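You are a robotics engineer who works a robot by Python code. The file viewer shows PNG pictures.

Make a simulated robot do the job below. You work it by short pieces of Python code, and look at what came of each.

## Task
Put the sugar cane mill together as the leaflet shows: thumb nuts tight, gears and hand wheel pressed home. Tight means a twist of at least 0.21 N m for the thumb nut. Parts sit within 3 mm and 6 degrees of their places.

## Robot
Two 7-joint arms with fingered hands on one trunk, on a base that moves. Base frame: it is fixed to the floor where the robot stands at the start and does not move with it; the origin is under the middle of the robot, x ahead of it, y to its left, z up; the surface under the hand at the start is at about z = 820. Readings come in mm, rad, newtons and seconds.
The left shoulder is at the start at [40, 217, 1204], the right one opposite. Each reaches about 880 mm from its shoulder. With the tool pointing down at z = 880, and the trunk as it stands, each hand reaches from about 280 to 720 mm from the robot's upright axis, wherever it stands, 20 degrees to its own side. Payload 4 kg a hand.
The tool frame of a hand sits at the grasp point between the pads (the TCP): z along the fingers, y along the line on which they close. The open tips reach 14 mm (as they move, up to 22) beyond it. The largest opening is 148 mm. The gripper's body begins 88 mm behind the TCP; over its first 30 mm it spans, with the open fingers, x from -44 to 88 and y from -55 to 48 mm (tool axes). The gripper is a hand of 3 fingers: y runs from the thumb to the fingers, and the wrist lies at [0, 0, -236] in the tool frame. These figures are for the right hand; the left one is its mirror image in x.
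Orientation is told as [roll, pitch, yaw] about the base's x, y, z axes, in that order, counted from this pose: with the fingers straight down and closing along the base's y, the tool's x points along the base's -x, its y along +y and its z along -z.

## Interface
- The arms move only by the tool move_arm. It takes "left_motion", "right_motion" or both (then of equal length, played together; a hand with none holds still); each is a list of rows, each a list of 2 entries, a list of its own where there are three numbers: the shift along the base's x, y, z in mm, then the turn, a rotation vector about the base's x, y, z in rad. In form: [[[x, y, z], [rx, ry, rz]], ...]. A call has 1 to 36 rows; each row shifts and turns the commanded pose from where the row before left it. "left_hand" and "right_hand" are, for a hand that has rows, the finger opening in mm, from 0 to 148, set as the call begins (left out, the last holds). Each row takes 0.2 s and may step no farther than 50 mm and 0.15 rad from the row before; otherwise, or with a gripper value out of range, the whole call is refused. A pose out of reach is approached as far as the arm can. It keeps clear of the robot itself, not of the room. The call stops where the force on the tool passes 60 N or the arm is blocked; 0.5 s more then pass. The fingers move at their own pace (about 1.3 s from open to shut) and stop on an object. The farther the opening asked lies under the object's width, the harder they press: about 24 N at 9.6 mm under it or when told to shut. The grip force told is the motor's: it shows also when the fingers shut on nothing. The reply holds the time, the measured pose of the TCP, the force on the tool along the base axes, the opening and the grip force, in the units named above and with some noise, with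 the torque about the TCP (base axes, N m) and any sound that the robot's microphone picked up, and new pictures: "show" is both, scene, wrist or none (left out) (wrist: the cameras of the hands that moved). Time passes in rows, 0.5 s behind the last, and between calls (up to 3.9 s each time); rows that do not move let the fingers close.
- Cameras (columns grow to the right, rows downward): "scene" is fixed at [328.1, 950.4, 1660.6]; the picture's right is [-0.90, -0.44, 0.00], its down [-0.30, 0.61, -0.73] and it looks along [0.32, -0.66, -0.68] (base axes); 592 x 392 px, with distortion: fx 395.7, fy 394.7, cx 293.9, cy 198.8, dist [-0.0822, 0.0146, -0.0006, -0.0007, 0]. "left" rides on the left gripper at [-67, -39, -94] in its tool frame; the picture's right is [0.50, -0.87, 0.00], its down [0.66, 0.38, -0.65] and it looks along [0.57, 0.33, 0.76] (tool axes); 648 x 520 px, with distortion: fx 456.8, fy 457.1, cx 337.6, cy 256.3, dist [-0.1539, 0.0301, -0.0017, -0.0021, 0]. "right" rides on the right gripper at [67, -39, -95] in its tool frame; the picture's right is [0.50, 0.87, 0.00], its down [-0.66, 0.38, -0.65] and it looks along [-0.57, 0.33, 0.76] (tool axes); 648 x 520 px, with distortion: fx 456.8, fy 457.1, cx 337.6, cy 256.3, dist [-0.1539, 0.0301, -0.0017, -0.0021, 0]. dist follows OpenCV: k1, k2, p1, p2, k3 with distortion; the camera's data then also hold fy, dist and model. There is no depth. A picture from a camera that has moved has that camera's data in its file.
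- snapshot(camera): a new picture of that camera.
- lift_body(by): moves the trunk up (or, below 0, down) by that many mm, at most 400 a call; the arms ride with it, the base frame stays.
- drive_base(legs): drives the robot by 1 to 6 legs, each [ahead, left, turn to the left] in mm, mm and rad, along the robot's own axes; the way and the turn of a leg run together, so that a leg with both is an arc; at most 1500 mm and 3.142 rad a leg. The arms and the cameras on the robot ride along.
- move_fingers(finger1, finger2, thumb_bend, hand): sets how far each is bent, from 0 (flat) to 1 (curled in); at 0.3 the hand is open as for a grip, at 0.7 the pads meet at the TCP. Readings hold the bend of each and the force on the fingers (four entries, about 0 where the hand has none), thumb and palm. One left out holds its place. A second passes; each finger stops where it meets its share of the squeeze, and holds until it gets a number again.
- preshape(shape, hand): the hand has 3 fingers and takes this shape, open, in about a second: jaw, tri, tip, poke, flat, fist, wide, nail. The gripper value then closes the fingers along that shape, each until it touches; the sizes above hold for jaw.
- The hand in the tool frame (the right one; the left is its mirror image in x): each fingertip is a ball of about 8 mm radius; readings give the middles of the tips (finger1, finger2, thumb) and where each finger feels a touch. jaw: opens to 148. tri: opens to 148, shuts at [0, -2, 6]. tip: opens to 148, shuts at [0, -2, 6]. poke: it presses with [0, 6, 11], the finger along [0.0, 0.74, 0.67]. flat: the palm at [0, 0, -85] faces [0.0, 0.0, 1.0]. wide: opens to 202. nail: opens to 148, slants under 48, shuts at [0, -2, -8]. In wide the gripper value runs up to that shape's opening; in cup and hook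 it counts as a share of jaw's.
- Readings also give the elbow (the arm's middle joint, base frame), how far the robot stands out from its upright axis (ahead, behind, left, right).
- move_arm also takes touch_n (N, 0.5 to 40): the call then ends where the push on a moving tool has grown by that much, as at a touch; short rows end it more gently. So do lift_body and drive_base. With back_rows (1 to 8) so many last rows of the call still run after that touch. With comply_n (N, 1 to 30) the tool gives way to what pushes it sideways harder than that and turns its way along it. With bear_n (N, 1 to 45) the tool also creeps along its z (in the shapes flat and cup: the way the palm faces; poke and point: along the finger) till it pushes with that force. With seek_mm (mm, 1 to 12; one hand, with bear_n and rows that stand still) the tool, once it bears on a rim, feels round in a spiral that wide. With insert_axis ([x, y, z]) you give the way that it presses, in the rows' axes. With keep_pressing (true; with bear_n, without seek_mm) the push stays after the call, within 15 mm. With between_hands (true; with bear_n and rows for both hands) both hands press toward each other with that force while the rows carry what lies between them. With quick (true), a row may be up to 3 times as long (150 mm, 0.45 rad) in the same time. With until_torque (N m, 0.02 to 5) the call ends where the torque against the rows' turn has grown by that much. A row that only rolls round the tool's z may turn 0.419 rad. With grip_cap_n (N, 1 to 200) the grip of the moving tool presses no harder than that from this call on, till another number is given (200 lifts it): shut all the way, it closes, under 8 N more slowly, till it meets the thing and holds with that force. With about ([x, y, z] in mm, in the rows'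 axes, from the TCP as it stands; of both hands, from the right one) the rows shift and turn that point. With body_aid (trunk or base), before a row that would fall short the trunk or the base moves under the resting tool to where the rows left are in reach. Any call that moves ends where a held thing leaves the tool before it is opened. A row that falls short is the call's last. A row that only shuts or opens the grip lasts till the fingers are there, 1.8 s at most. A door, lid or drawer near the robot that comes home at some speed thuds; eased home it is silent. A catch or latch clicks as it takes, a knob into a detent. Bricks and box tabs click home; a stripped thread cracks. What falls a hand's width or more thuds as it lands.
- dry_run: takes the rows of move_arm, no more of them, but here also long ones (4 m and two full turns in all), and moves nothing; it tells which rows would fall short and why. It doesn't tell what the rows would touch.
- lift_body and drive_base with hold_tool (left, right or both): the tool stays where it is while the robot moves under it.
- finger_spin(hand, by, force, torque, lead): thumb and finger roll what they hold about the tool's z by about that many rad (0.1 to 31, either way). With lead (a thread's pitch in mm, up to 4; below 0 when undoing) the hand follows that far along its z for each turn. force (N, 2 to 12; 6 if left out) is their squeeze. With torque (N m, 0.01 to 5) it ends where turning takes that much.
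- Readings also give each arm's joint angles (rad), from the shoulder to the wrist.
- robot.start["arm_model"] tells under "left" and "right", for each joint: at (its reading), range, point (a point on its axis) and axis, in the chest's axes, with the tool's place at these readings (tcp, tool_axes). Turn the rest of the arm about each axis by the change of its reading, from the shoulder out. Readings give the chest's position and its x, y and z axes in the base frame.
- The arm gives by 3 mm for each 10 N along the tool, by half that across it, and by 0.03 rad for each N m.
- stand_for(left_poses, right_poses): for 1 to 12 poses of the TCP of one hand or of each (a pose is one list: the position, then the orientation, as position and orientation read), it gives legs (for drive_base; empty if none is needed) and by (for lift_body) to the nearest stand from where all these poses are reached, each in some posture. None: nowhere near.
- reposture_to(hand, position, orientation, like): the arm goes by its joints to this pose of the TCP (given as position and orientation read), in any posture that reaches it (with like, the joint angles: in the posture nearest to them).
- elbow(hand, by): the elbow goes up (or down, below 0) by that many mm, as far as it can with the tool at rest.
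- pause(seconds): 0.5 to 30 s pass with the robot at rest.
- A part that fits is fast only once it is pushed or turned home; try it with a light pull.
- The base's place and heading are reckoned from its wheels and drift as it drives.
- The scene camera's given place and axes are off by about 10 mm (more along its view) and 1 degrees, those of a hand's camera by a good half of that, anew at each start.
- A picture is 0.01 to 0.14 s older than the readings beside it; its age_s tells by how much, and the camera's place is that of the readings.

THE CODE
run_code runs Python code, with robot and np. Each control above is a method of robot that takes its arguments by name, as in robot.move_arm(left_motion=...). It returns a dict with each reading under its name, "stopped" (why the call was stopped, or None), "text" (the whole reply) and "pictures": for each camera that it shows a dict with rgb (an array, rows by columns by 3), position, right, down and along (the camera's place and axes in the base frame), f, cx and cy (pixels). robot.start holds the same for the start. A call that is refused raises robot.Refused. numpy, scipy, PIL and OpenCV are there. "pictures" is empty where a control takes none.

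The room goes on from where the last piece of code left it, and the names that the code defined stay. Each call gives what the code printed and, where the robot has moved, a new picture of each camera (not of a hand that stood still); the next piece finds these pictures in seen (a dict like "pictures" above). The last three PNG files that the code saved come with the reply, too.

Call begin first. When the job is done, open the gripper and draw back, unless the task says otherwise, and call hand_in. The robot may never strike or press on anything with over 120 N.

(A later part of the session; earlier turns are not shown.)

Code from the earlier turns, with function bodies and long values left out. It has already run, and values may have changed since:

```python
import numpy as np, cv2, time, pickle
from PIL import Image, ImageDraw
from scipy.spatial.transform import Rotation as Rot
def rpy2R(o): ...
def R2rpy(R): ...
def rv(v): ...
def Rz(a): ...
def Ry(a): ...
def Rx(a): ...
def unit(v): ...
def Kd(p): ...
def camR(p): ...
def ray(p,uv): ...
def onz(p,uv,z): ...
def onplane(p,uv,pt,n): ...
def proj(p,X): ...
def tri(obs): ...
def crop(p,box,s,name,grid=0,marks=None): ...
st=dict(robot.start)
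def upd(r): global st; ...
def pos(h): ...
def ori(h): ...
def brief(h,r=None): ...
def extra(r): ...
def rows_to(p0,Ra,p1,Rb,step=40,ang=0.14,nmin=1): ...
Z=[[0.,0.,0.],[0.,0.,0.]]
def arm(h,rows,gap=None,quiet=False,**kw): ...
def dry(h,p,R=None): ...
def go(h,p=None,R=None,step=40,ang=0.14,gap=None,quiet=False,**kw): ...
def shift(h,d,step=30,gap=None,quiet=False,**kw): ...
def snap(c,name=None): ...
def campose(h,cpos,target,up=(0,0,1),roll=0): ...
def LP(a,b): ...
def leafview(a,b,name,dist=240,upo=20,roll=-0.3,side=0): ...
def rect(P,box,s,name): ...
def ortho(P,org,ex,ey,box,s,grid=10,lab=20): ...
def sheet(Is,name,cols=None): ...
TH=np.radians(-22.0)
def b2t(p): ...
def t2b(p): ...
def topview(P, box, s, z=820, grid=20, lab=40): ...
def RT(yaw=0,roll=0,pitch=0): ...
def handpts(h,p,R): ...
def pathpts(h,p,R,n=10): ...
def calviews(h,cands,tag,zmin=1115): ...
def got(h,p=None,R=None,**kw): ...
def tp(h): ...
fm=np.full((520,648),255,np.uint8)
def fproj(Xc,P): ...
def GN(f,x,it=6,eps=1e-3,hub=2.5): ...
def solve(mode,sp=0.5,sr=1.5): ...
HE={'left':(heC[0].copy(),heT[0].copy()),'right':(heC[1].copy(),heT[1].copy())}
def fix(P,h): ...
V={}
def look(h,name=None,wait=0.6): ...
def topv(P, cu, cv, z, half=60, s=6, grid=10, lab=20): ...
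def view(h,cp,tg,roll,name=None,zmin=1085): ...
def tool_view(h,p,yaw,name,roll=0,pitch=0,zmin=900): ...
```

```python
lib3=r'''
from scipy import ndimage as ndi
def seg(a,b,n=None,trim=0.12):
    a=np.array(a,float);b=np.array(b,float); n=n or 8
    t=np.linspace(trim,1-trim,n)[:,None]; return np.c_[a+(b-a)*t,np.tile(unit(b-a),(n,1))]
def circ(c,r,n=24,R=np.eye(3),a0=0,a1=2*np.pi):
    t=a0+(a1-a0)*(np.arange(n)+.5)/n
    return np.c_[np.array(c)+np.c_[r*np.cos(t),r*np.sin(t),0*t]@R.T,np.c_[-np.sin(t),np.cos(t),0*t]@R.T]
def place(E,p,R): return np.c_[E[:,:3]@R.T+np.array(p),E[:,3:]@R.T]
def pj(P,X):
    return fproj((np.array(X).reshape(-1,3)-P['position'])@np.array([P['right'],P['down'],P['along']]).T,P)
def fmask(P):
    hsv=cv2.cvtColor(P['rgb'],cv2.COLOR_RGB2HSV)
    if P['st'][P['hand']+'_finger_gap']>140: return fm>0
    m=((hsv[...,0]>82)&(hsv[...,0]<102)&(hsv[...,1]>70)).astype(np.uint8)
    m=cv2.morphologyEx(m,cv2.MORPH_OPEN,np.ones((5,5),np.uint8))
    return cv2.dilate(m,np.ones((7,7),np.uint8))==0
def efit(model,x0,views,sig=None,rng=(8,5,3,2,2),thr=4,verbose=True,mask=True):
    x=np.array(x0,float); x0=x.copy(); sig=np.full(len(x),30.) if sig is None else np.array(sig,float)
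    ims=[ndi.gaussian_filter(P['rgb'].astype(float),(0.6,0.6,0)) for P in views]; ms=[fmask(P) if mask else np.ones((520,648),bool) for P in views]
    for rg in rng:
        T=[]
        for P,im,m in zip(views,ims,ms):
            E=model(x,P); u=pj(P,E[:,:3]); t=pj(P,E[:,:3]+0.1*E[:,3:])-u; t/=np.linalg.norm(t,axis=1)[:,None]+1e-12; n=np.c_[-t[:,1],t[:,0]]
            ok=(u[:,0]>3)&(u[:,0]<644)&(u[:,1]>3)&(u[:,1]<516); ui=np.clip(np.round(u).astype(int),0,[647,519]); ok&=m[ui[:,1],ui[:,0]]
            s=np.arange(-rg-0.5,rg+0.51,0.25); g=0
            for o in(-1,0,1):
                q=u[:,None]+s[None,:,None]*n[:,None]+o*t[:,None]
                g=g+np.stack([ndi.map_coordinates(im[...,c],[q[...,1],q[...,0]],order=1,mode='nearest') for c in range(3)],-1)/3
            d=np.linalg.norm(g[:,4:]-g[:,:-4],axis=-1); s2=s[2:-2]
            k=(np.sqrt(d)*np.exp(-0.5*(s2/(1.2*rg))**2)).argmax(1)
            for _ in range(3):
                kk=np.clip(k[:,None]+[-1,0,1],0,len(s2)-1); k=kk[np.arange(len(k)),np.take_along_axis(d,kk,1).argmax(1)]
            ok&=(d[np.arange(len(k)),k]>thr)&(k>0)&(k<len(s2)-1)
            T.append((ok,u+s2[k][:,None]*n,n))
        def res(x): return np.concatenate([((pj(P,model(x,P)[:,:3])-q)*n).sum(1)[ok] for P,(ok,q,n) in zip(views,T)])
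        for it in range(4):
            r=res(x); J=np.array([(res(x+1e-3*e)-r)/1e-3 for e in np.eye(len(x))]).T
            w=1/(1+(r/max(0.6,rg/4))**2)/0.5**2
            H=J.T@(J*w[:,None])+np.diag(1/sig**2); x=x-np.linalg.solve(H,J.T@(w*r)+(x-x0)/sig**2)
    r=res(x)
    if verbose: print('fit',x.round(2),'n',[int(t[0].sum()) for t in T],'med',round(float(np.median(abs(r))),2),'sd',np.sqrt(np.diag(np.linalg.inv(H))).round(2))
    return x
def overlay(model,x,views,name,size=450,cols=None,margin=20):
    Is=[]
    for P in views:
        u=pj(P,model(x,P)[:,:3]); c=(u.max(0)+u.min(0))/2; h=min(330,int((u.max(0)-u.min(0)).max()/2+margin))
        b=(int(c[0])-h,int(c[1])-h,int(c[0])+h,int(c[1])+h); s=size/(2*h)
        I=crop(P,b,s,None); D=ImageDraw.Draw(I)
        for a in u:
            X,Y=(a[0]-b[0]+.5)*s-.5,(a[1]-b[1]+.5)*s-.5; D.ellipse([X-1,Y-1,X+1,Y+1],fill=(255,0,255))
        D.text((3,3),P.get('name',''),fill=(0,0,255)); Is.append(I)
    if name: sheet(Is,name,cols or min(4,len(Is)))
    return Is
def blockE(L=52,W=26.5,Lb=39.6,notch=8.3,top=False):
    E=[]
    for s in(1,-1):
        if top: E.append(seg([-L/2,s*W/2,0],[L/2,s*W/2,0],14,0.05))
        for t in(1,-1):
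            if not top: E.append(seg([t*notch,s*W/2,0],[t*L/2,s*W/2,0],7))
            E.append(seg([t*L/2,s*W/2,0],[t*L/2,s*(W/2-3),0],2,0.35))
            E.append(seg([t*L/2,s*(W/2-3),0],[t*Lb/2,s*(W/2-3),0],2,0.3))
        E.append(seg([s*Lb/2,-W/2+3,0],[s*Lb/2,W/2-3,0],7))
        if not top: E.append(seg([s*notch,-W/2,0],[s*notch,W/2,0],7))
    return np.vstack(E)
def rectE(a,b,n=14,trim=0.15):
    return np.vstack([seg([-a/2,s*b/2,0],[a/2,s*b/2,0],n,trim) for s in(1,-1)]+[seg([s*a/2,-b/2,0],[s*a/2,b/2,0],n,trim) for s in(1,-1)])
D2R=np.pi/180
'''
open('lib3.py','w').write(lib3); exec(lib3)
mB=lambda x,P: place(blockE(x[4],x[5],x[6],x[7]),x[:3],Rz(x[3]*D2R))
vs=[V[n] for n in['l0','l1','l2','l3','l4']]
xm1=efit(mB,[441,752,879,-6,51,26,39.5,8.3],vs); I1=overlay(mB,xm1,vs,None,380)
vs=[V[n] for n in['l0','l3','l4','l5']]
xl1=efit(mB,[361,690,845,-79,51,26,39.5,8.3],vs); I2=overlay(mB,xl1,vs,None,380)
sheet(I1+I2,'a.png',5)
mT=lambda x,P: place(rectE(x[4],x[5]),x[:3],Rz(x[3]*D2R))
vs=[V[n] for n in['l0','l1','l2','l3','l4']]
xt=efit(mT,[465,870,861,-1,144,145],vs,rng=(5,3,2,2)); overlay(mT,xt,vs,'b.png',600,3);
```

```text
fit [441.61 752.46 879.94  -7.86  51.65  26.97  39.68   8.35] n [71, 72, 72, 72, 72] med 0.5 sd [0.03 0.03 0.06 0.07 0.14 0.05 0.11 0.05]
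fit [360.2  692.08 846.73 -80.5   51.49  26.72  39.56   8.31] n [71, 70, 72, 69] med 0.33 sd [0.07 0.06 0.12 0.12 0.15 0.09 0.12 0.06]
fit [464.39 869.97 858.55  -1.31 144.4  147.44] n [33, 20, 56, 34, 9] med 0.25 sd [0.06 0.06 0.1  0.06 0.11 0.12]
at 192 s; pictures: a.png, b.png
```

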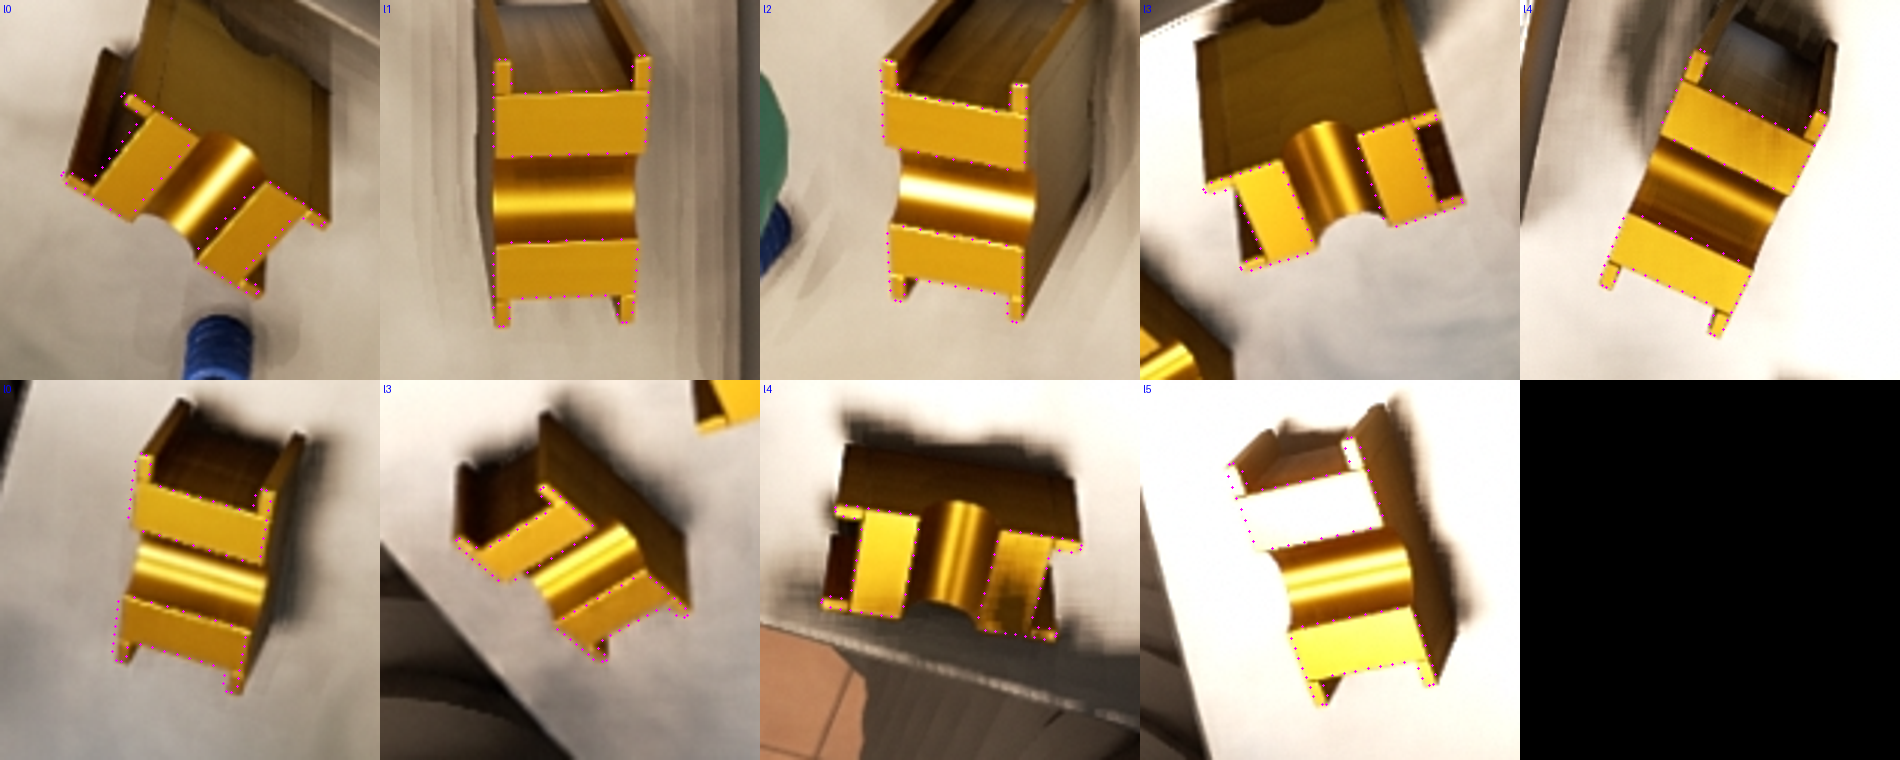

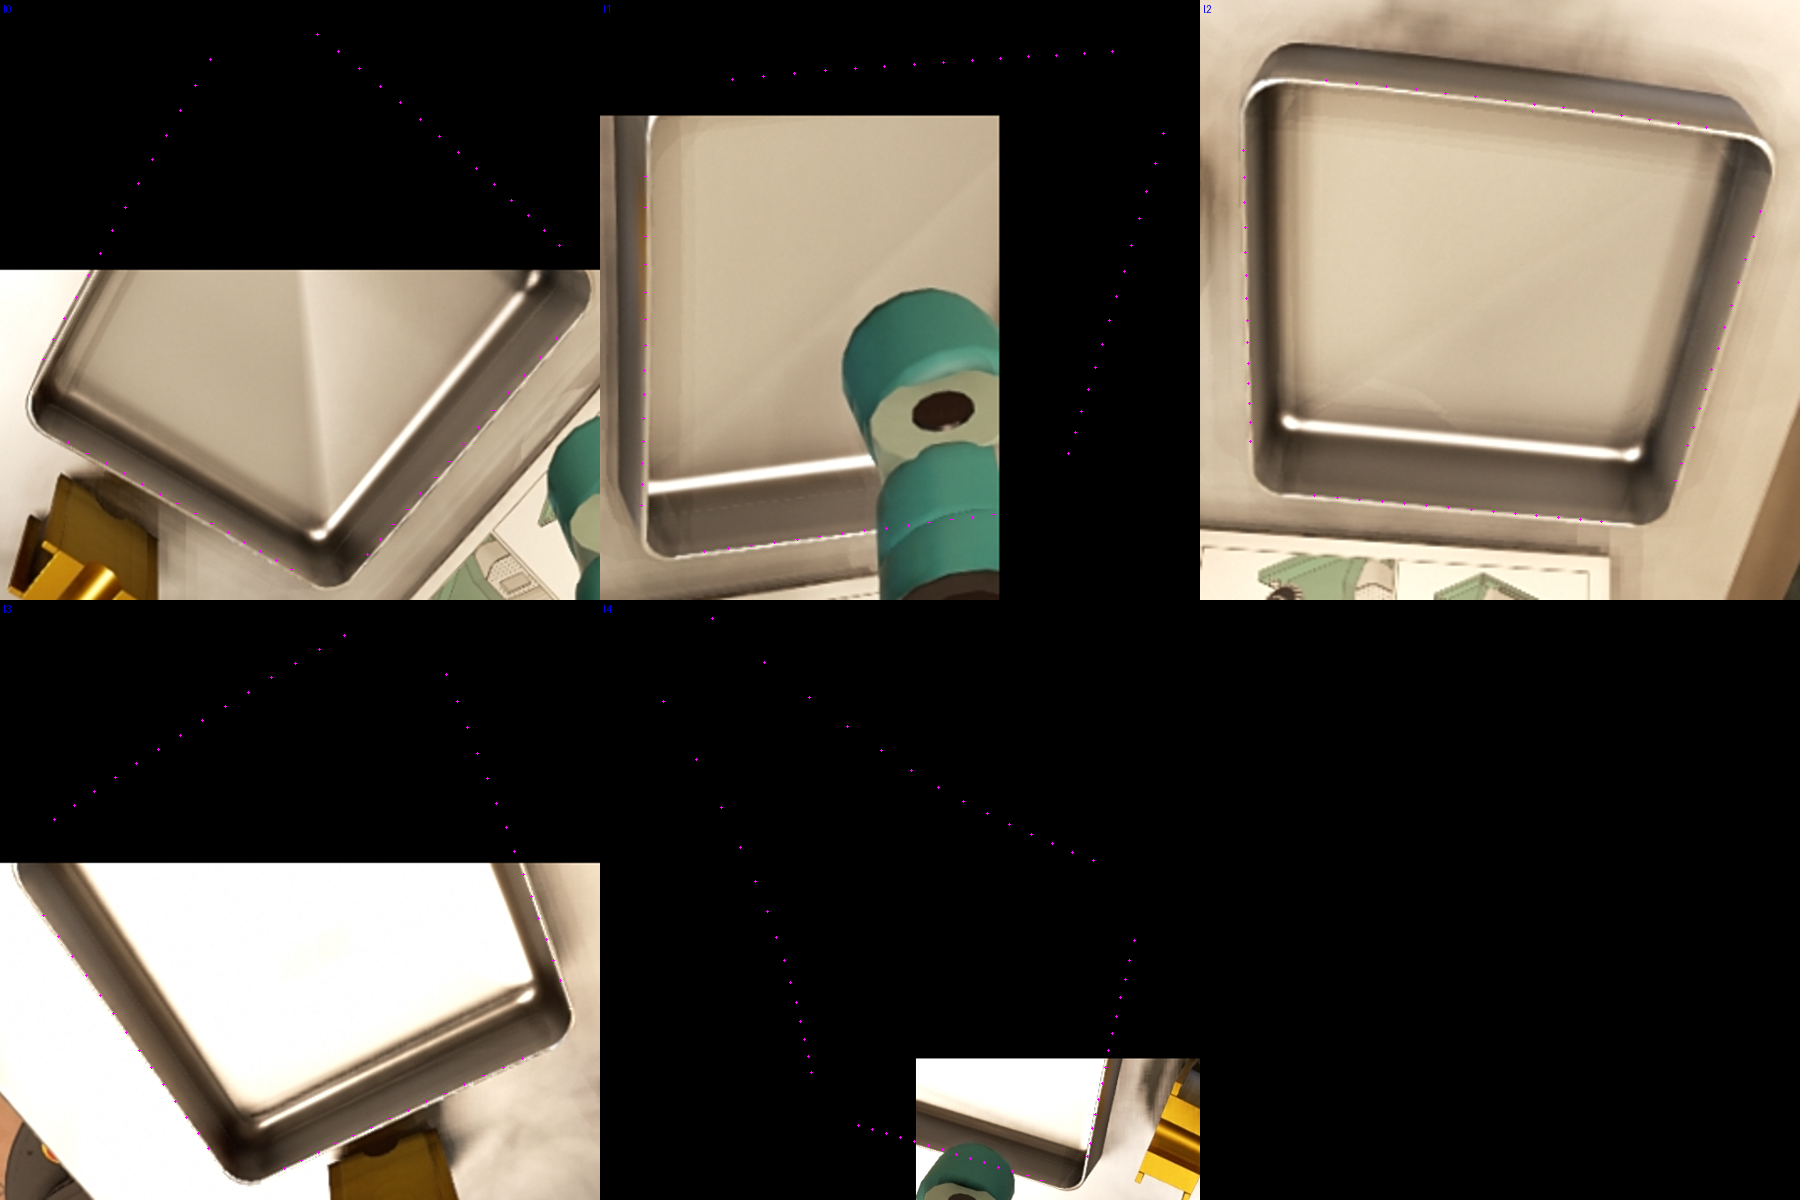

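```python
L=[];t0=time.time()
for i in range(6):
    r=upd(robot.pause(seconds=0.5)); P=robot.snapshot(camera='left')['pictures']['left']
    L.append(np.r_[r['left_position'],np.array(r['left_orientation'])*1000,P['position'],P['along']*1000,P['right']*1000])
L=np.array(L); print(L-L.mean(0),time.time()-t0)
def view2(h,cp,tg,up,name,zmin=900):
    p,R=campose(h,t2b(cp),t2b(tg),up=Rz(TH)@np.array(up,float))
    zm=pathpts(h,p,R)[:,2].min()
    print(name,'tcp',b2t(p).round(),'wrist',b2t(p-236*R[:,2]).round(),'zmin',round(zm))
    if zm<zmin: print('low',zm); return
    t=dry(h,p,R)['text']
    if 'every row' not in t: print(cp,t[:200]); return
    go(h,p,R,quiet=True); return look(h,name,1.0)
got('left',[440,850,1040],RT(np.radians(150)))
view2('left',(460,870,1130),(475,870,858),(-1,0,0),'t0')
view2('left',(465,875,1130),(465,855,858),(0,1,0),'t1')
sheet([Image.fromarray(V[n]['rgb']) for n in ['t0','t1'] if n in V],'a.png',2)
```

```text
[[ 0.     0.     0.05   0.     0.     0.     0.    -0.     0.     0.    -0.    -0.083 -0.033 -0.1   -0.033]
 [ 0.     0.    -0.05   0.     0.     0.     0.    -0.     0.     0.    -0.     0.017 -0.033  0.     0.067]
 [ 0.     0.    -0.05   0.     0.     0.     0.    -0.     0.     0.    -0.     0.017  0.067  0.    -0.033]
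 [ 0.     0.    -0.05   0.     0.     0.     0.    -0.     0.     0.    -0.     0.017  0.067  0.1   -0.033]
 [ 0.     0.     0.05   0.     0.     0.     0.    -0.     0.     0.    -0.     0.017 -0.033  0.     0.067]
 [ 0.     0.     0.05   0.     0.     0.     0.    -0.     0.     0.    -0.     0.017 -0.033  0.    -0.033]] 18.1021249294281
l t 196.9 p [ 727.8  622.7 1040.6] o [0.003 0.003 2.234] F [-0.1 -0.1  0.1] T [0.03 0.01 0.  ] gap 147.9 g 0.0 stop: None
    {"left joints allow a turn about the tool's z of": [4.189, -1.92]}
t0 tcp [ 464.  870. 1008.] wrist [ 608.  870. 1195.] zmin 952
t1 tcp [ 465.  869. 1008.] wrist [ 465.  728. 1198.] zmin 952
at 204 s; pictures: scene, left, a.png
```

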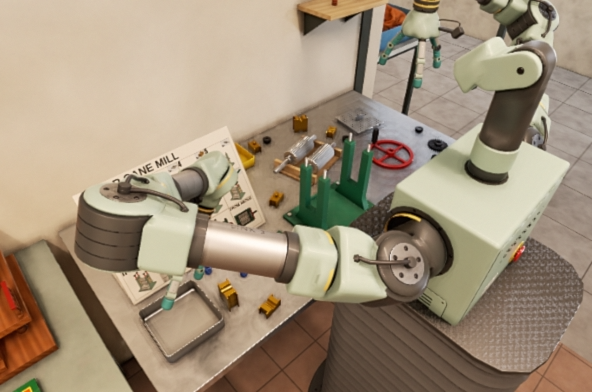

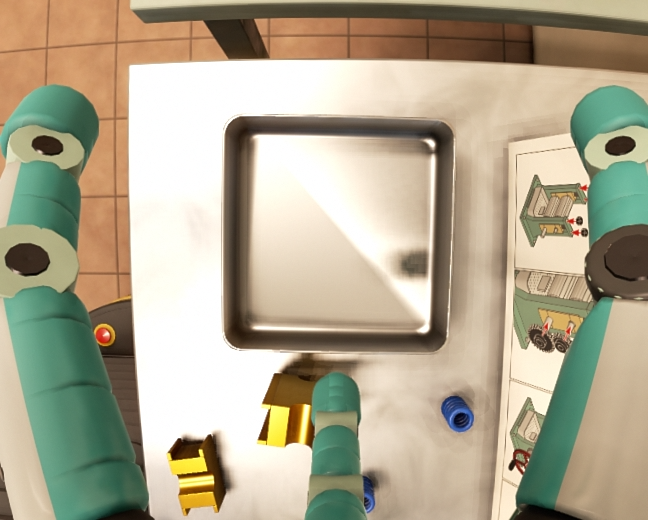

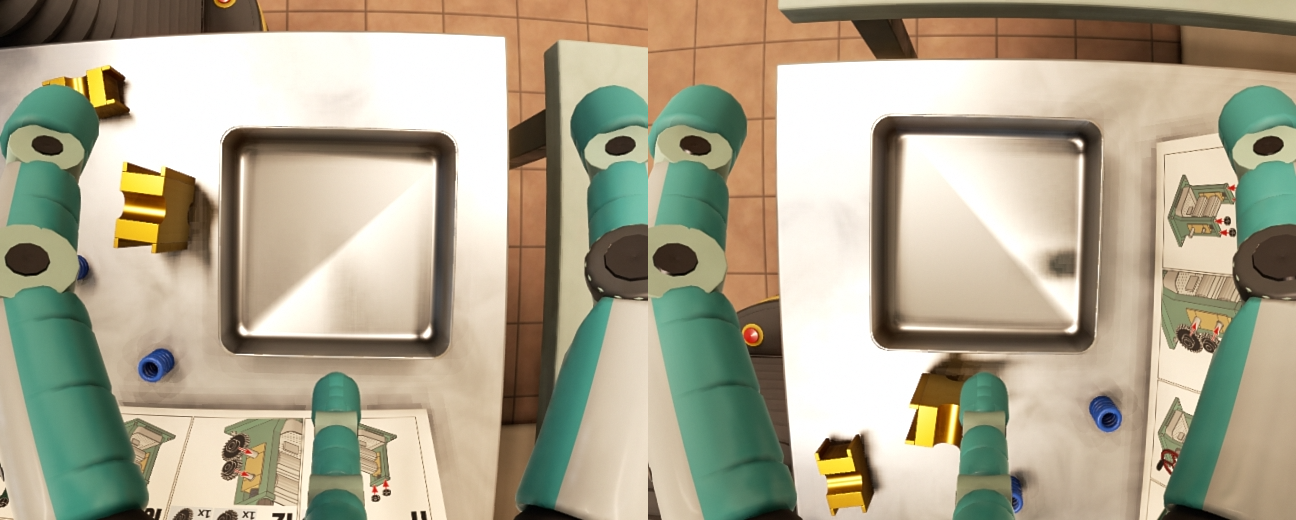

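```python
for n in['t0','t1']:
    efit(mT,xt,[V[n]],sig=[30,30,0.001,30,30,30],rng=(4,3,2,2))
Is=[]
for n in['t0','t1']:
    I=ortho(V[n],xt[:3],-Rz(xt[3]*D2R)[:,1],Rz(xt[3]*D2R)[:,0],(-85,-85,85,85),5.5); Is.append(I)
    a=np.array(ortho(V[n],xt[:3],-Rz(xt[3]*D2R)[:,1],Rz(xt[3]*D2R)[:,0],(-85,-85,85,85),2,0).convert('L')).astype(float)
    cx=a[130:210].mean(0); cy=a[:,130:210].mean(1)
    print(n,'v',cx[14:32].round(),cx[-32:-14].round()); print(n,'u',cy[14:32].round(),cy[-32:-14].round())
sheet(Is,'a.png')
```

```text
fit [464.28 869.95 858.55  -1.19 143.24 147.14] n [56] med 0.25 sd [0.07 0.07 0.   0.09 0.13 0.14]
fit [464.49 870.52 858.55  -1.33 143.46 147.29] n [56] med 0.25 sd [0.07 0.07 0.   0.09 0.13 0.13]
t0 v [234. 233. 234. 235. 229. 202. 188. 195. 170. 130. 111. 109. 105. 100.  96.  91.  85.  81.] [ 77.  84.  91.  97. 103. 106. 109. 112. 120. 150. 186. 176. 160. 202. 211. 205. 197. 188.]
t0 u [149. 146. 144. 142. 141. 141. 140. 136. 131. 140. 174. 200. 176. 124. 102. 102. 102. 100.] [ 93.  97. 101. 104. 118. 165. 192. 202. 227. 245. 248. 247. 247. 247. 247. 247. 247. 247.]
t1 v [236. 236. 238. 226. 196. 186. 190. 156. 119. 108. 106. 104. 101.  96.  90.  84.  79.  74.] [ 82.  88.  94.  98. 102. 105. 105. 122. 170. 206. 186. 164. 182. 190. 182. 175. 169. 161.]
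t1 u [140. 139. 138. 138. 137. 136. 131. 122. 124. 142. 194. 200. 138. 105. 100. 101.  99.  97.] [ 91.  95.  96. 104. 131. 177. 226. 194. 209. 248. 245. 244. 244. 245. 245. 245. 245. 245.]
at 204 s; pictures: a.png
```

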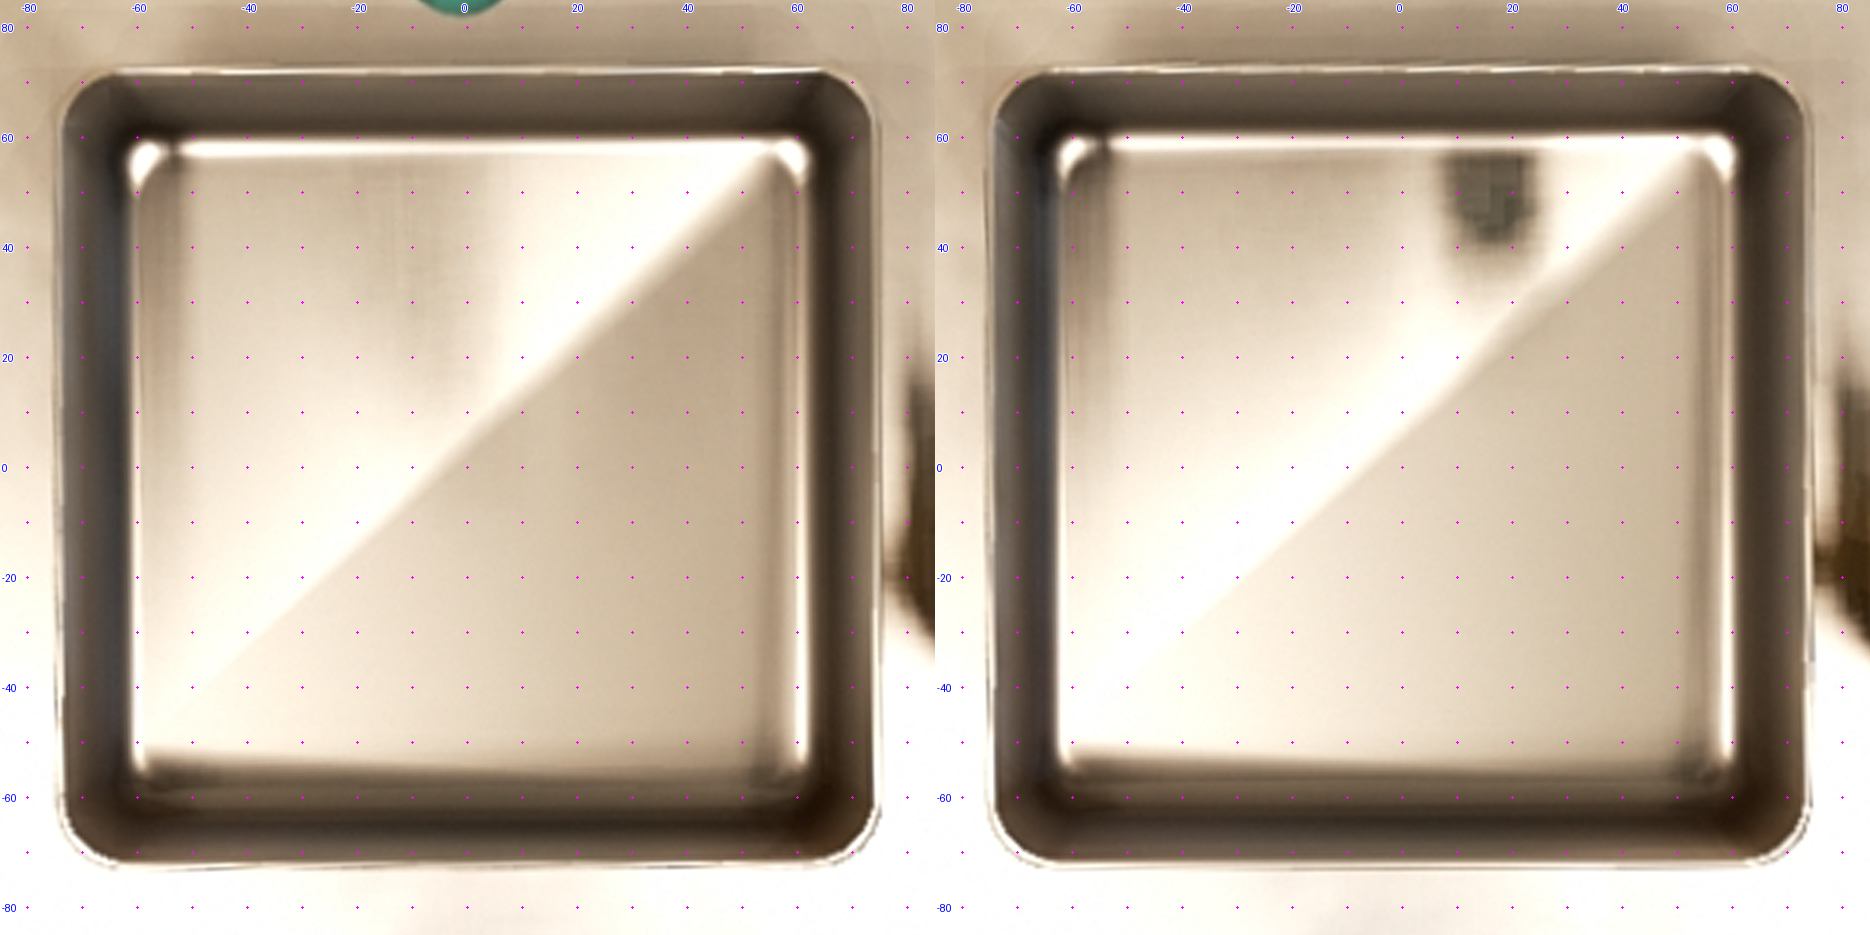

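```python
got('left',[440,760,1180],RT(np.radians(120)))
got('right',[430,30,1230],RT(-0.3),quiet=True)
view('left',(450,560,1240),(480,346,950),180,'f4')
view('left',(340,440,1280),(480,346,950),180,'f5')
view('left',(580,520,1260),(480,346,950),180,'f6')
def topsE(x):
    E=[]
    for su in(1,-1):
        for sv in(1,-1):
            E.append(place(rectE(x[5]-x[4],x[7],5,0.2),[su*(x[4]+x[5])/2,sv*x[6],0],np.eye(3)))
    return np.vstack(E)
mF=lambda x,P: place(topsE(x),x[:3],Rz(x[3]*D2R))
x0=[480.5,346.3,1034.5,0,22.3,45,85.5,15.5]
vr=[V[n] for n in['f0','f1','f2','f3']]; vl=[V[n] for n in['f4','f5','f6'] if n in V]
xr=efit(mF,x0,vr,rng=(3,2,2,1.5)); xl=efit(mF,x0,vl,rng=(4,3,2,1.5)); overlay(mF,xr,vr+vl,'a.png',480)
mP=lambda x,P: place(rectE(x[4],x[5],20,0.08),x[:3],Rz(x[3]*D2R))
efit(mP,[480.5,346.3,832,0,178,238],vr,rng=(3,2,2,1.5)); efit(mP,[480.5,346.3,832,0,178,238],vl,rng=(3,2,2,1.5));
```

```text
l t 206.1 p [ 693.3  539.6 1180.9] o [-0.002  0.003  1.709] F [0.5 0.2 0. ] T [-0.03  0.01 -0.01] gap 147.9 g 0.0 stop: None
    {"left joints allow a turn about the tool's z of": [3.665, -2.269]}
fit [ 480.61  345.73 1034.59    0.15   22.91   44.99   85.36   15.3 ] n [60, 55, 58, 69] med 0.42 sd [0.04 0.05 0.08 0.02 0.05 0.05 0.05 0.09]
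fit [ 480.09  346.56 1036.05   -0.12   22.47   44.84   84.63   16.26] n [56, 69, 56] med 0.38 sd [0.05 0.09 0.1  0.03 0.06 0.06 0.07 0.1 ]
fit [480.94 346.98 829.91  -0.06 180.77 238.67] n [57, 62, 63, 54] med 0.24 sd [0.05 0.1  0.21 0.04 0.13 0.16]
fit [481.06 344.62 828.61   0.05 182.08 244.  ] n [59, 67, 75] med 0.29 sd [0.07 0.15 0.27 0.05 0.14 0.24]
at 218 s; pictures: scene, right, left, a.png
```

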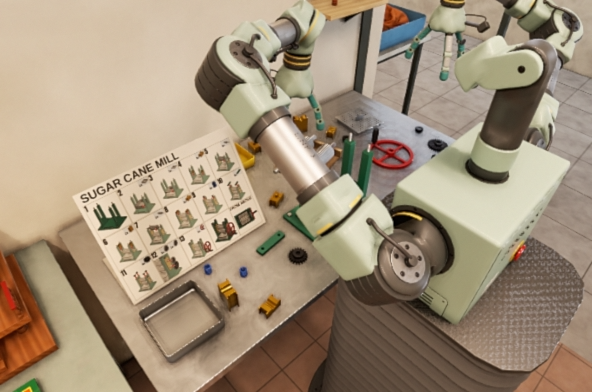

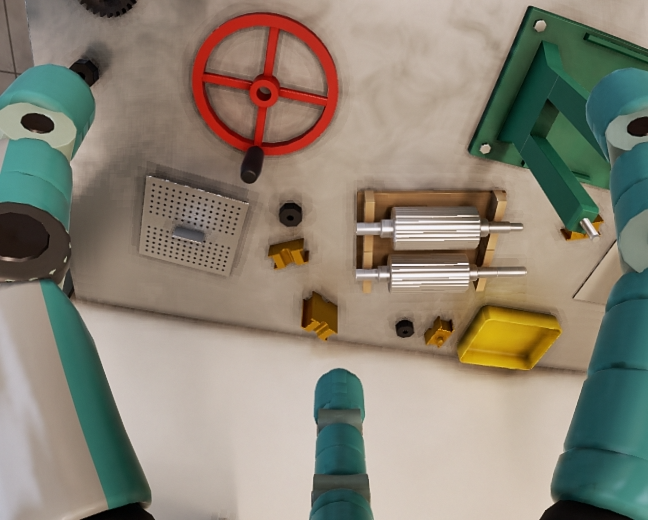

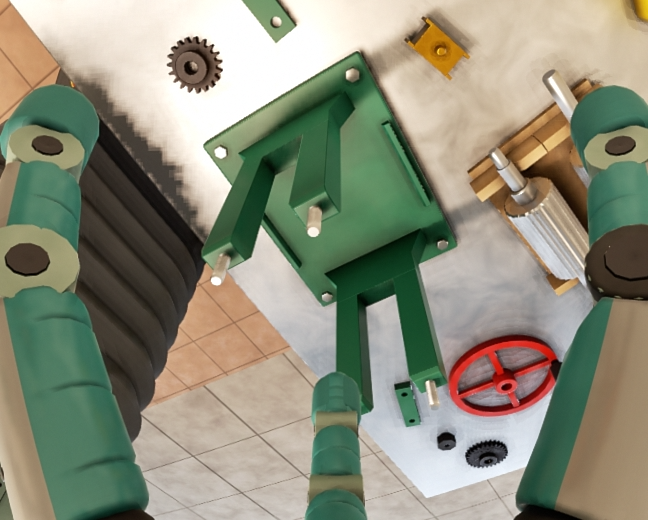

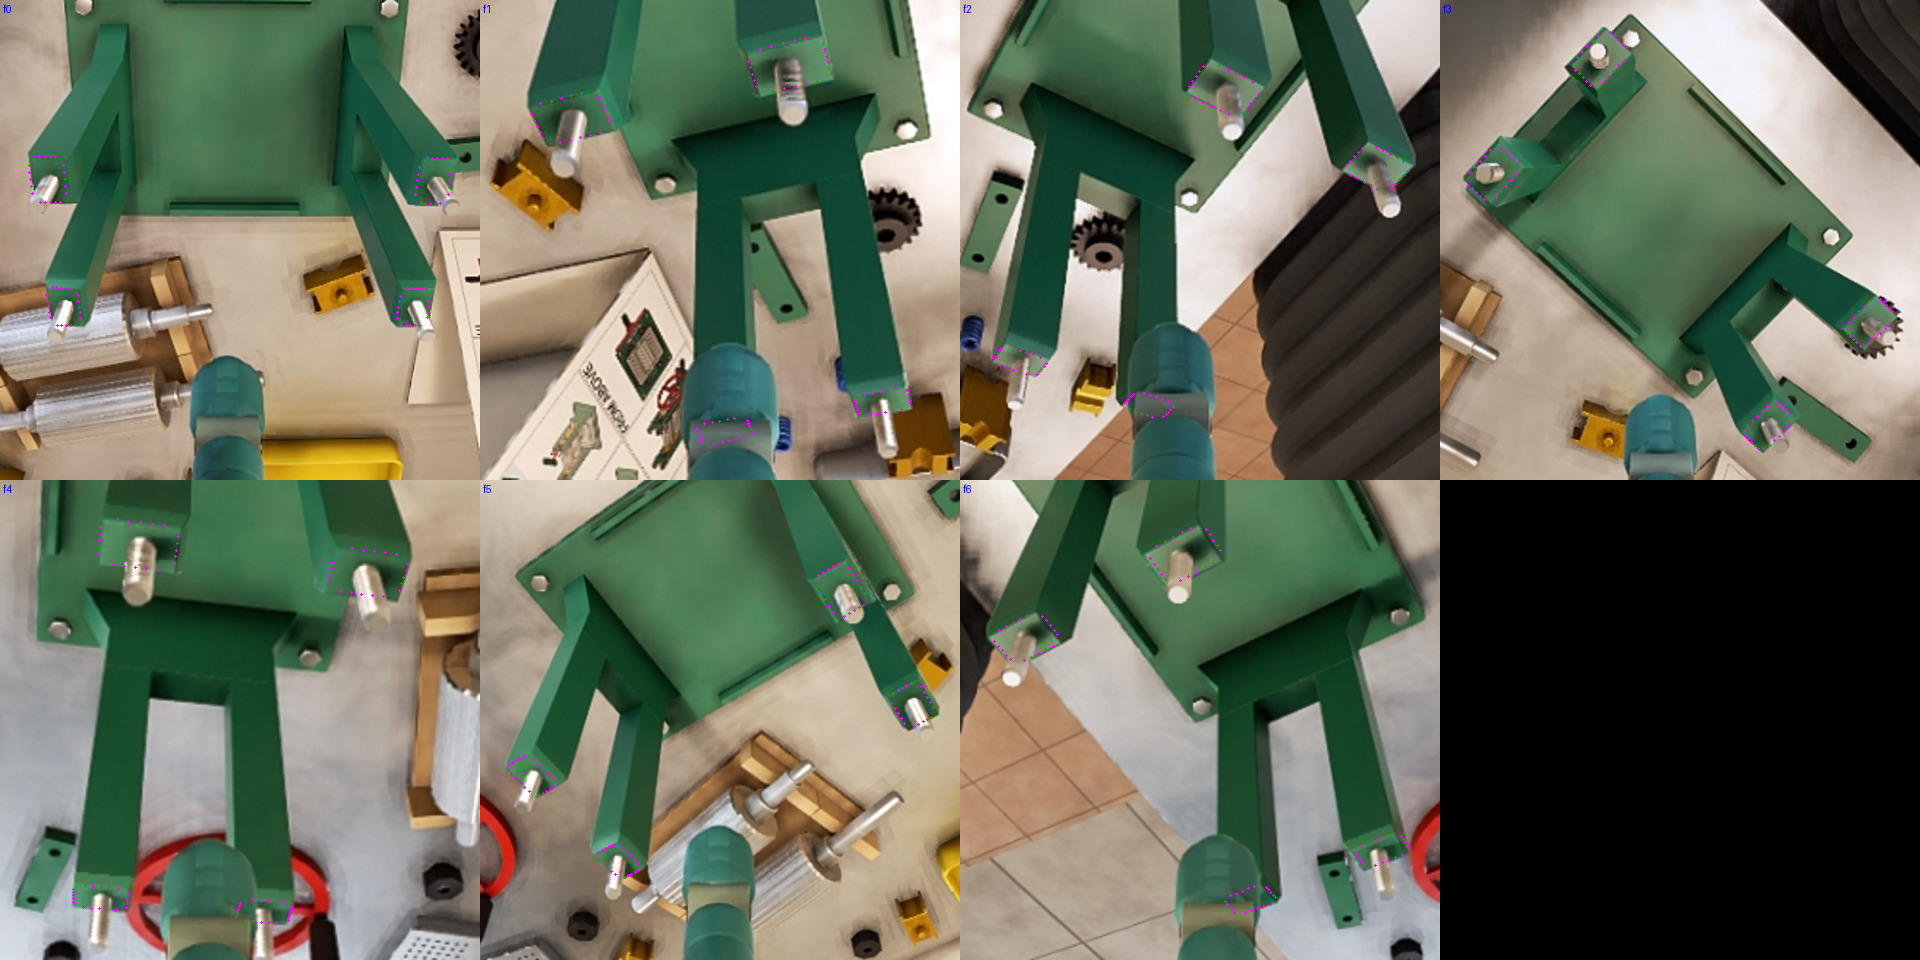

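```python
def sweep(Pa,Pb,cu,cv,half,zs):
    out=[]
    for z in zs:
        g=[]
        for P in(Pa,Pb):
            a=np.array(topv(P,cu,cv,z,half,1,0).convert('L')).astype(float); a=ndi.gaussian_filter(a,1)-ndi.gaussian_filter(a,5); g.append(a[5:-5,5:-5].ravel())
        out.append(np.corrcoef(*g)[0,1])
    out=np.array(out); return zs[out.argmax()],round(out.max(),2)
zs=np.arange(810,832,0.5)
for a,b in[('f0','f1'),('f1','f2'),('f2','f3'),('f0','f2')]: print(a,b,sweep(V[a],V[b],430,160,40,zs))
for a,b in[('l0','l1'),('l1','l5'),('l0','l3'),('l3','l5'),('f4','f6')]: print(a,b,sweep(V[a],V[b],440,625,35,zs))
got('left',[440,700,1170],RT(np.radians(120)),gap=40)
got('left',[420,625,900],quiet=True)
got('left',[420,625,842])
r=shift('left',[0,0,-16],step=1.5,touch_n=2); print(tp('left'),st['left_fingertips'],st['left_finger forces']); print(r['text'][-600:])
shift('left',[0,0,60])
```

```text
f0 f1 (np.float64(831.0), np.float64(0.07))
f1 f2 (np.float64(816.5), np.float64(0.03))
f2 f3 (np.float64(831.5), np.float64(0.09))
f0 f2 (np.float64(831.5), np.float64(0.09))
l0 l1 (np.float64(822.5), np.float64(0.89))
l1 l5 (np.float64(824.0), np.float64(0.87))
l0 l3 (np.float64(822.0), np.float64(0.87))
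l3 l5 (np.float64(820.0), np.float64(0.8))
numpy/lib/_function_base_impl.py:3065: RuntimeWarning: invalid value encountered in divide
  c /= stddev[:, None]
numpy/lib/_function_base_impl.py:3066: RuntimeWarning: invalid value encountered in divide
  c /= stddev[None, :]
f4 f6 (np.float64(810.0), np.float64(nan))
l t 219.7 p [ 668.9  484.8 1169.9] o [-0.001  0.003  1.708] F [0.2 0.4 0.4] T [0.02 0.   0.  ] gap 45.2 g 8.4 stop: None
    {"left joints allow a turn about the tool's z of": [3.84, -2.094]}
l t 222.9 p [624.5 423.4 841.6] o [-0.001 -0.003  1.707] F [ 0.5 -0.3  0.2] T [ 0.03 -0.03 -0.01] gap 40.9 g 0.0 stop: None
    {"left joints allow a turn about the tool's z of": [5.061, -1.92]}
l t 224.9 p [625.3 422.9 834.8] o [ 0.001 -0.003  1.707] F [-0.2 -0.1  2.4] T [0.07 0.   0.01] gap 41.0 g 0.1 stop: stopped in row 8 (left hand): the force on the tool changed by as much as was asked; the commanded pose now lies on the row's line, as far along as the tool got
    {'left_touch': [[-24.1, 12.7, 14.9], None, None], "left joints allow a turn about the tool's z of": [5.061, -1.92], 'stopped in row 8 (left hand)': "the force on the tool changed by as much as was asked; the commanded pose now lies on the row's line, as far along as the tool got"}
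[421.347 626.348 834.8  ] [[-23.9, 14.2, 5.8], [25.3, 14.3, 6.6], [0.1, -28.2, 4.9]] [1.6, 0.0, 0.1, 0.1, 0.1, 0.0]
9, 5.8]]
right_joint angles: [2.686, 1.141, -2.136, 1.758, -2.101, 2.56, 1.433]
right_elbow: [153.6, -157.3, 1347.5]
left joints allow a turn about the tool's z of: [5.061, -1.92]
trunk travel left (down, up): [-370.0, 136.0]
robot x, y, heading: [231.9, 389.2, -0.379]
stands out: [451.0, 276.0, 508.0, 614.0]
chest position: [233.7, 390.1, 1198.5]
chest axes: [[0.9289, -0.3704, -0.0035], [0.3704, 0.9289, 0.0009], [0.003, -0.0021, 1.0]]
stopped in row 8 (left hand): the force on the tool changed by as much as was asked; the commanded pose now lies on the row's line, as far along as the tool got
l t 225.9 p [623.9 424.5 894. ] o [-0.001 -0.003  1.707] F [ 0.1  0.7 -0.5] T [ 0.02  0.03 -0.02] gap 40.7 g 0.1 stop: None
    {"left joints allow a turn about the tool's z of": [4.887, -1.92]}
at 226 s; pictures: scene, left
```

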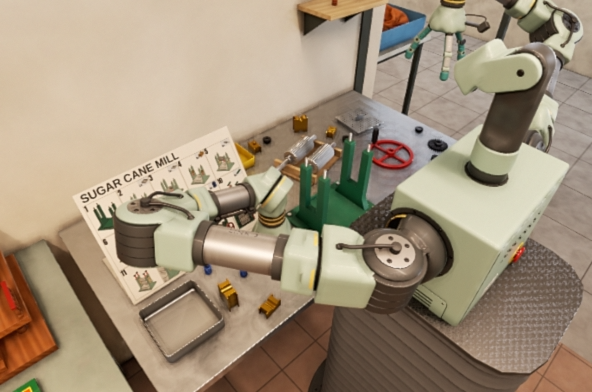

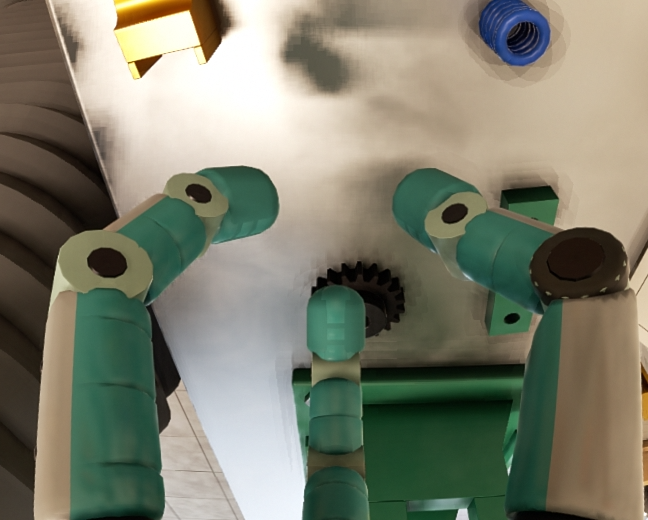

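```python
got('right',[420,130,1100],RT(np.radians(-30)),gap=40,quiet=True)
got('right',[420,130,900],quiet=True)
got('right',[420,130,842])
r=shift('right',[0,0,-16],step=1.5,touch_n=2); print(tp('right'),st['right_fingertips'],st['right_finger forces'])
shift('right',[0,0,60]); print(st['right_joint angles'],b2t(st['right_elbow']))
got('right',[420,60,1120],quiet=True)
```

```text
r t 231.1 p [438.5 -38.5 843.3] o [ 0.001 -0.001 -0.906] F [ 0.4 -0.9  0.1] T [-0.03 -0.03  0.05] gap 40.3 g 0.0 stop: None
    {"right joints allow a turn about the tool's z of": [0.175, -5.934]}
r t 233.0 p [437.5 -37.4 835.3] o [ 0.001 -0.001 -0.906] F [-1.2  0.   0.9] T [-0.01  0.03  0.03] gap 40.6 g 0.0 stop: stopped in row 7 (right hand): the force on the tool changed by as much as was asked; the commanded pose now lies on the row's line, as far along as the tool got
    {'right_touch': [None, None, [0.2, -29.5, 14.5]], "right joints allow a turn about the tool's z of": [0.175, -5.934], 'stopped in row 7 (right hand)': "the force on the tool changed by as much as was asked; the commanded pose now lies on the row's line, as far along as the tool got"}
[419.653 129.214 835.3  ] [[23.6, 13.9, 4.8], [-24.0, 14.4, 6.3], [0.0, -28.2, 6.1]] [0.0, 0.3, 0.1, 0.0, 1.0, 0.1]
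r t 234.0 p [436.8 -37.9 894.8] o [ 0.003 -0.001 -0.906] F [ 0.6  0.8 -0.5] T [ 0.01 -0.03 -0.01] gap 40.5 g 0.1 stop: None
    {"right joints allow a turn about the tool's z of": [0.349, -5.934]}
[1.651, 1.206, -1.934, 2.283, -2.215, 1.588, 2.719] [ 264.235  -98.487 1201.   ]
at 236 s; pictures: scene, right
```

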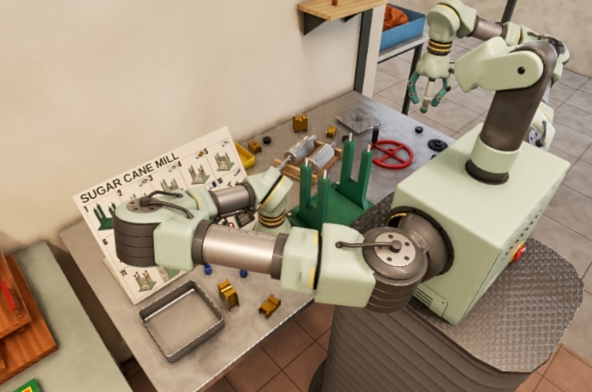

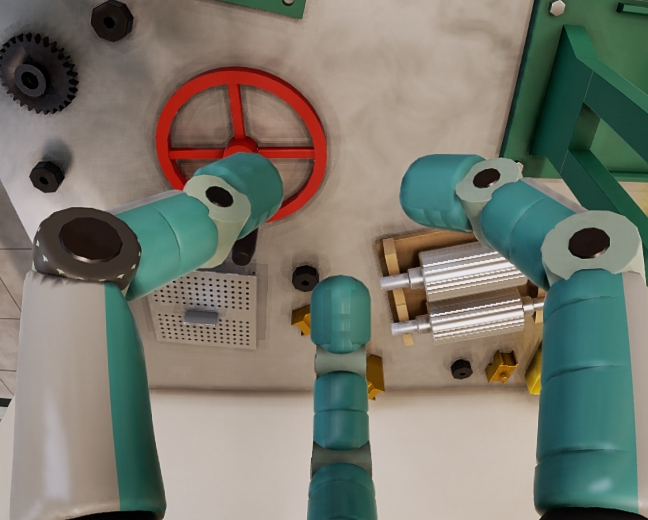

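```python
for e_ in HE['left']: e_[2]+=2.8
for e_ in HE['right']: e_[2]+=1.0
for n in list(V): V[n]=dict(fix(V[n],V[n]['hand']),name=n)
xr=efit(mF,x0,[V[n] for n in['f0','f1','f2','f3']],rng=(3,2,2,1.5)); xl=efit(mF,x0,[V[n] for n in['f4','f5','f6']],rng=(4,3,2,1.5))
xt=efit(mT,[464.4,870,856.3,-1.3,143.3,147.2],[V[n] for n in['l0','l1','l2','l3','l4','t0','t1']],rng=(3,2,2))
LOOK={'left':150.,'right':30.}
def RL(h,az): return RT((az-LOOK[h])*D2R)   # tool down, far finger (and camera view) toward azimuth az
def dirv(az): return np.array([np.cos(az*D2R),np.sin(az*D2R),0])
def tR(h): return Rz(TH).T@ori(h)
def azof(h):
    s=1 if h=='left' else -1; v=tR(h)@np.array([0.866*s,0.5,0]); return np.degrees(np.arctan2(v[1],v[0]))
def state(h):
    z=tR(h)[:,2]
    print(h[0],'T',tp(h).round(1),'az',round(azof(h),1),'z',z.round(3),'F',(np.array(st[h+'_force'])@Rz(TH)).round(1),'M',(np.array(st[h+'_torque'])@Rz(TH)).round(2),'gap',st[h+'_finger_gap'],'grip',st[h+'_grip_force'],'ff',st[h+'_finger forces'],'r',np.hypot(*np.array(st[h+'_fingertips'])[:,:2].T).round(1),'q',np.round(st[h+'_joint angles'],2),'elb',b2t(st[h+'_elbow']).round())
def mv(h,p=None,R=None,gap=None,fine=False,check=True,**kw):
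    p=tp(h) if p is None else np.array(p,float); R=ori(h) if R is None else R
    if check and (np.linalg.norm(p-tp(h))>25 or np.linalg.norm(Rot.from_matrix(R@ori(h).T).as_rotvec())>0.1):
        t=dry(h,t2b(p),R)['text']
        if 'every row' not in t: raise RuntimeError(t)
    r=got(h,p,R,gap=gap,quiet=True,**kw)
    if r['stopped']: state(h); raise RuntimeError('stopped: '+r['stopped'])
    if fine:
        for i in range(2):
            if np.linalg.norm(p-tp(h))<0.7 and np.linalg.norm(Rot.from_matrix(R@ori(h).T).as_rotvec())<0.004: break
            r=got(h,p,R,quiet=True)
    return r
def sh(h,d,step=30,quiet=False,**kw):
    r=shift(h,Rz(TH)@np.array(d,float),step=step,quiet=True,**kw)
    if not quiet:
        state(h); e={k:v for k,v in extra(r).items() if 'joints allow' not in k}
        if e: print('   ',e)
    return r
def grip(h,g,n=1,**kw):
    r=arm(h,[Z]*n,gap=g,quiet=True,**kw); state(h); e={k:v for k,v in extra(r).items() if 'joints allow' not in k}
    if e: print('   ',e)
    return r
az=270+xt[3]; pT=np.r_[xt[:2],0]-7.9*dirv(az)
mv('left',[420,625,960],gap=114)
mv('left',pT+[0,0,960],RL('left',az))
mv('left',pT+[0,0,880],RL('left',az),fine=True); state('left')
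r=sh('left',[0,0,-31],step=5,touch_n=3)
```

```text
fit [ 480.65  345.72 1034.33    0.14   22.87   44.88   85.16   15.28] n [61, 56, 58, 69] med 0.46 sd [0.04 0.05 0.08 0.02 0.05 0.05 0.05 0.09]
fit [ 480.13  346.35 1035.31   -0.08   22.32   44.51   84.53   15.34] n [56, 61, 57] med 0.36 sd [0.05 0.09 0.1  0.03 0.06 0.06 0.07 0.11]
fit [464.41 870.1  858.45  -1.19 142.05 146.06] n [13, 13, 56, 19, 9, 56, 56] med 0.29 sd [0.04 0.04 0.12 0.05 0.09 0.09]
l T [464.  878.  880.7] az -91.3 z [-0.005  0.004 -1.   ] F [-0.3  0.1  0.5] M [-0.02  0.02  0.02] gap 112.7 grip 0.2 ff [0.0, 0.0, 0.0, 0.0, 0.1, 0.0] r [64.8 64.4 64.9] q [ 1.83  1.27 -2.17  1.93 -2.04  1.44  0.74] elb [ 237. 1008. 1216.]
l T [463.6 877.4 848.6] az -91.3 z [-0.005  0.004 -1.   ] F [ 0.2 -0.5 -0.4] M [ 0.01  0.03 -0.03] gap 112.7 grip 0.0 ff [0.1, 0.0, 0.1, 0.0, 0.1, 0.0] r [64.8 64.4 64.9] q [ 1.74  1.25 -2.17  1.9  -2.05  1.34  0.78] elb [ 246. 1007. 1208.]
at 243 s; pictures: scene, left
```

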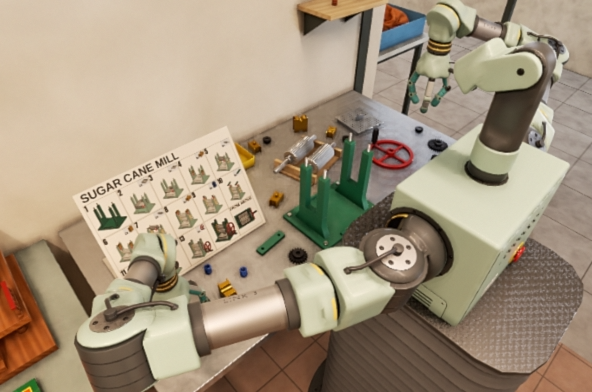

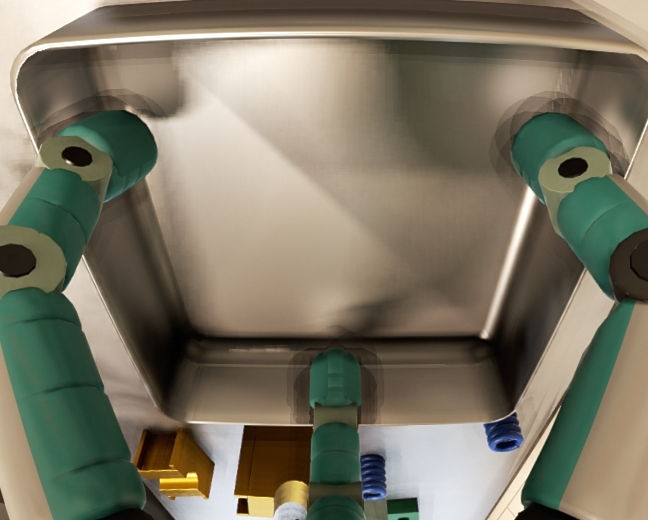

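```python
r=grip('left',128,2)
r=grip('left',136,3); print(st['left_fingertips'])
```

```text
l T [463.3 877.6 848.9] az -91.3 z [-0.006  0.003 -1.   ] F [-0.9  1.1  0.9] M [-0.05 -0.    0.02] gap 127.8 grip 0.0 ff [4.4, 2.9, 0.0, 0.0, 4.5, 0.0] r [69.9 72.  70.4] q [ 1.74  1.25 -2.17  1.9  -2.05  1.34  0.78] elb [ 241. 1005. 1207.]
    {'left_mean force': [0.49, 0.86, 1.17], 'left_touch': [[-67.2, 41.8, -10.1], [71.0, 41.7, -11.3], [5.9, -78.0, 6.4]], 'right_mean force': [-0.07, -0.02, -0.02]}
l T [463.7 877.5 849. ] az -91.2 z [-0.01   0.005 -1.   ] F [-0.3  0.7  2.4] M [-0.05  0.02  0.02] gap 132.2 grip 0.0 ff [14.5, 9.1, 0.0, 0.0, 14.0, 0.1] r [71.5 73.8 70.4] q [ 1.74  1.24 -2.17  1.9  -2.05  1.35  0.78] elb [ 246. 1001. 1207.]
    {'left_mean force': [0.31, 1.0, 1.92], 'left_touch': [[-65.7, 43.1, 5.7], [71.6, 40.9, -11.3], [4.6, -77.9, 4.1]], 'right_mean force': [0.12, 0.05, 0.13]}
[[-62.2, 35.3, 8.2], [63.8, 37.1, 7.5], [0.2, -70.4, 6.6]]
at 247 s; pictures: scene, left
```

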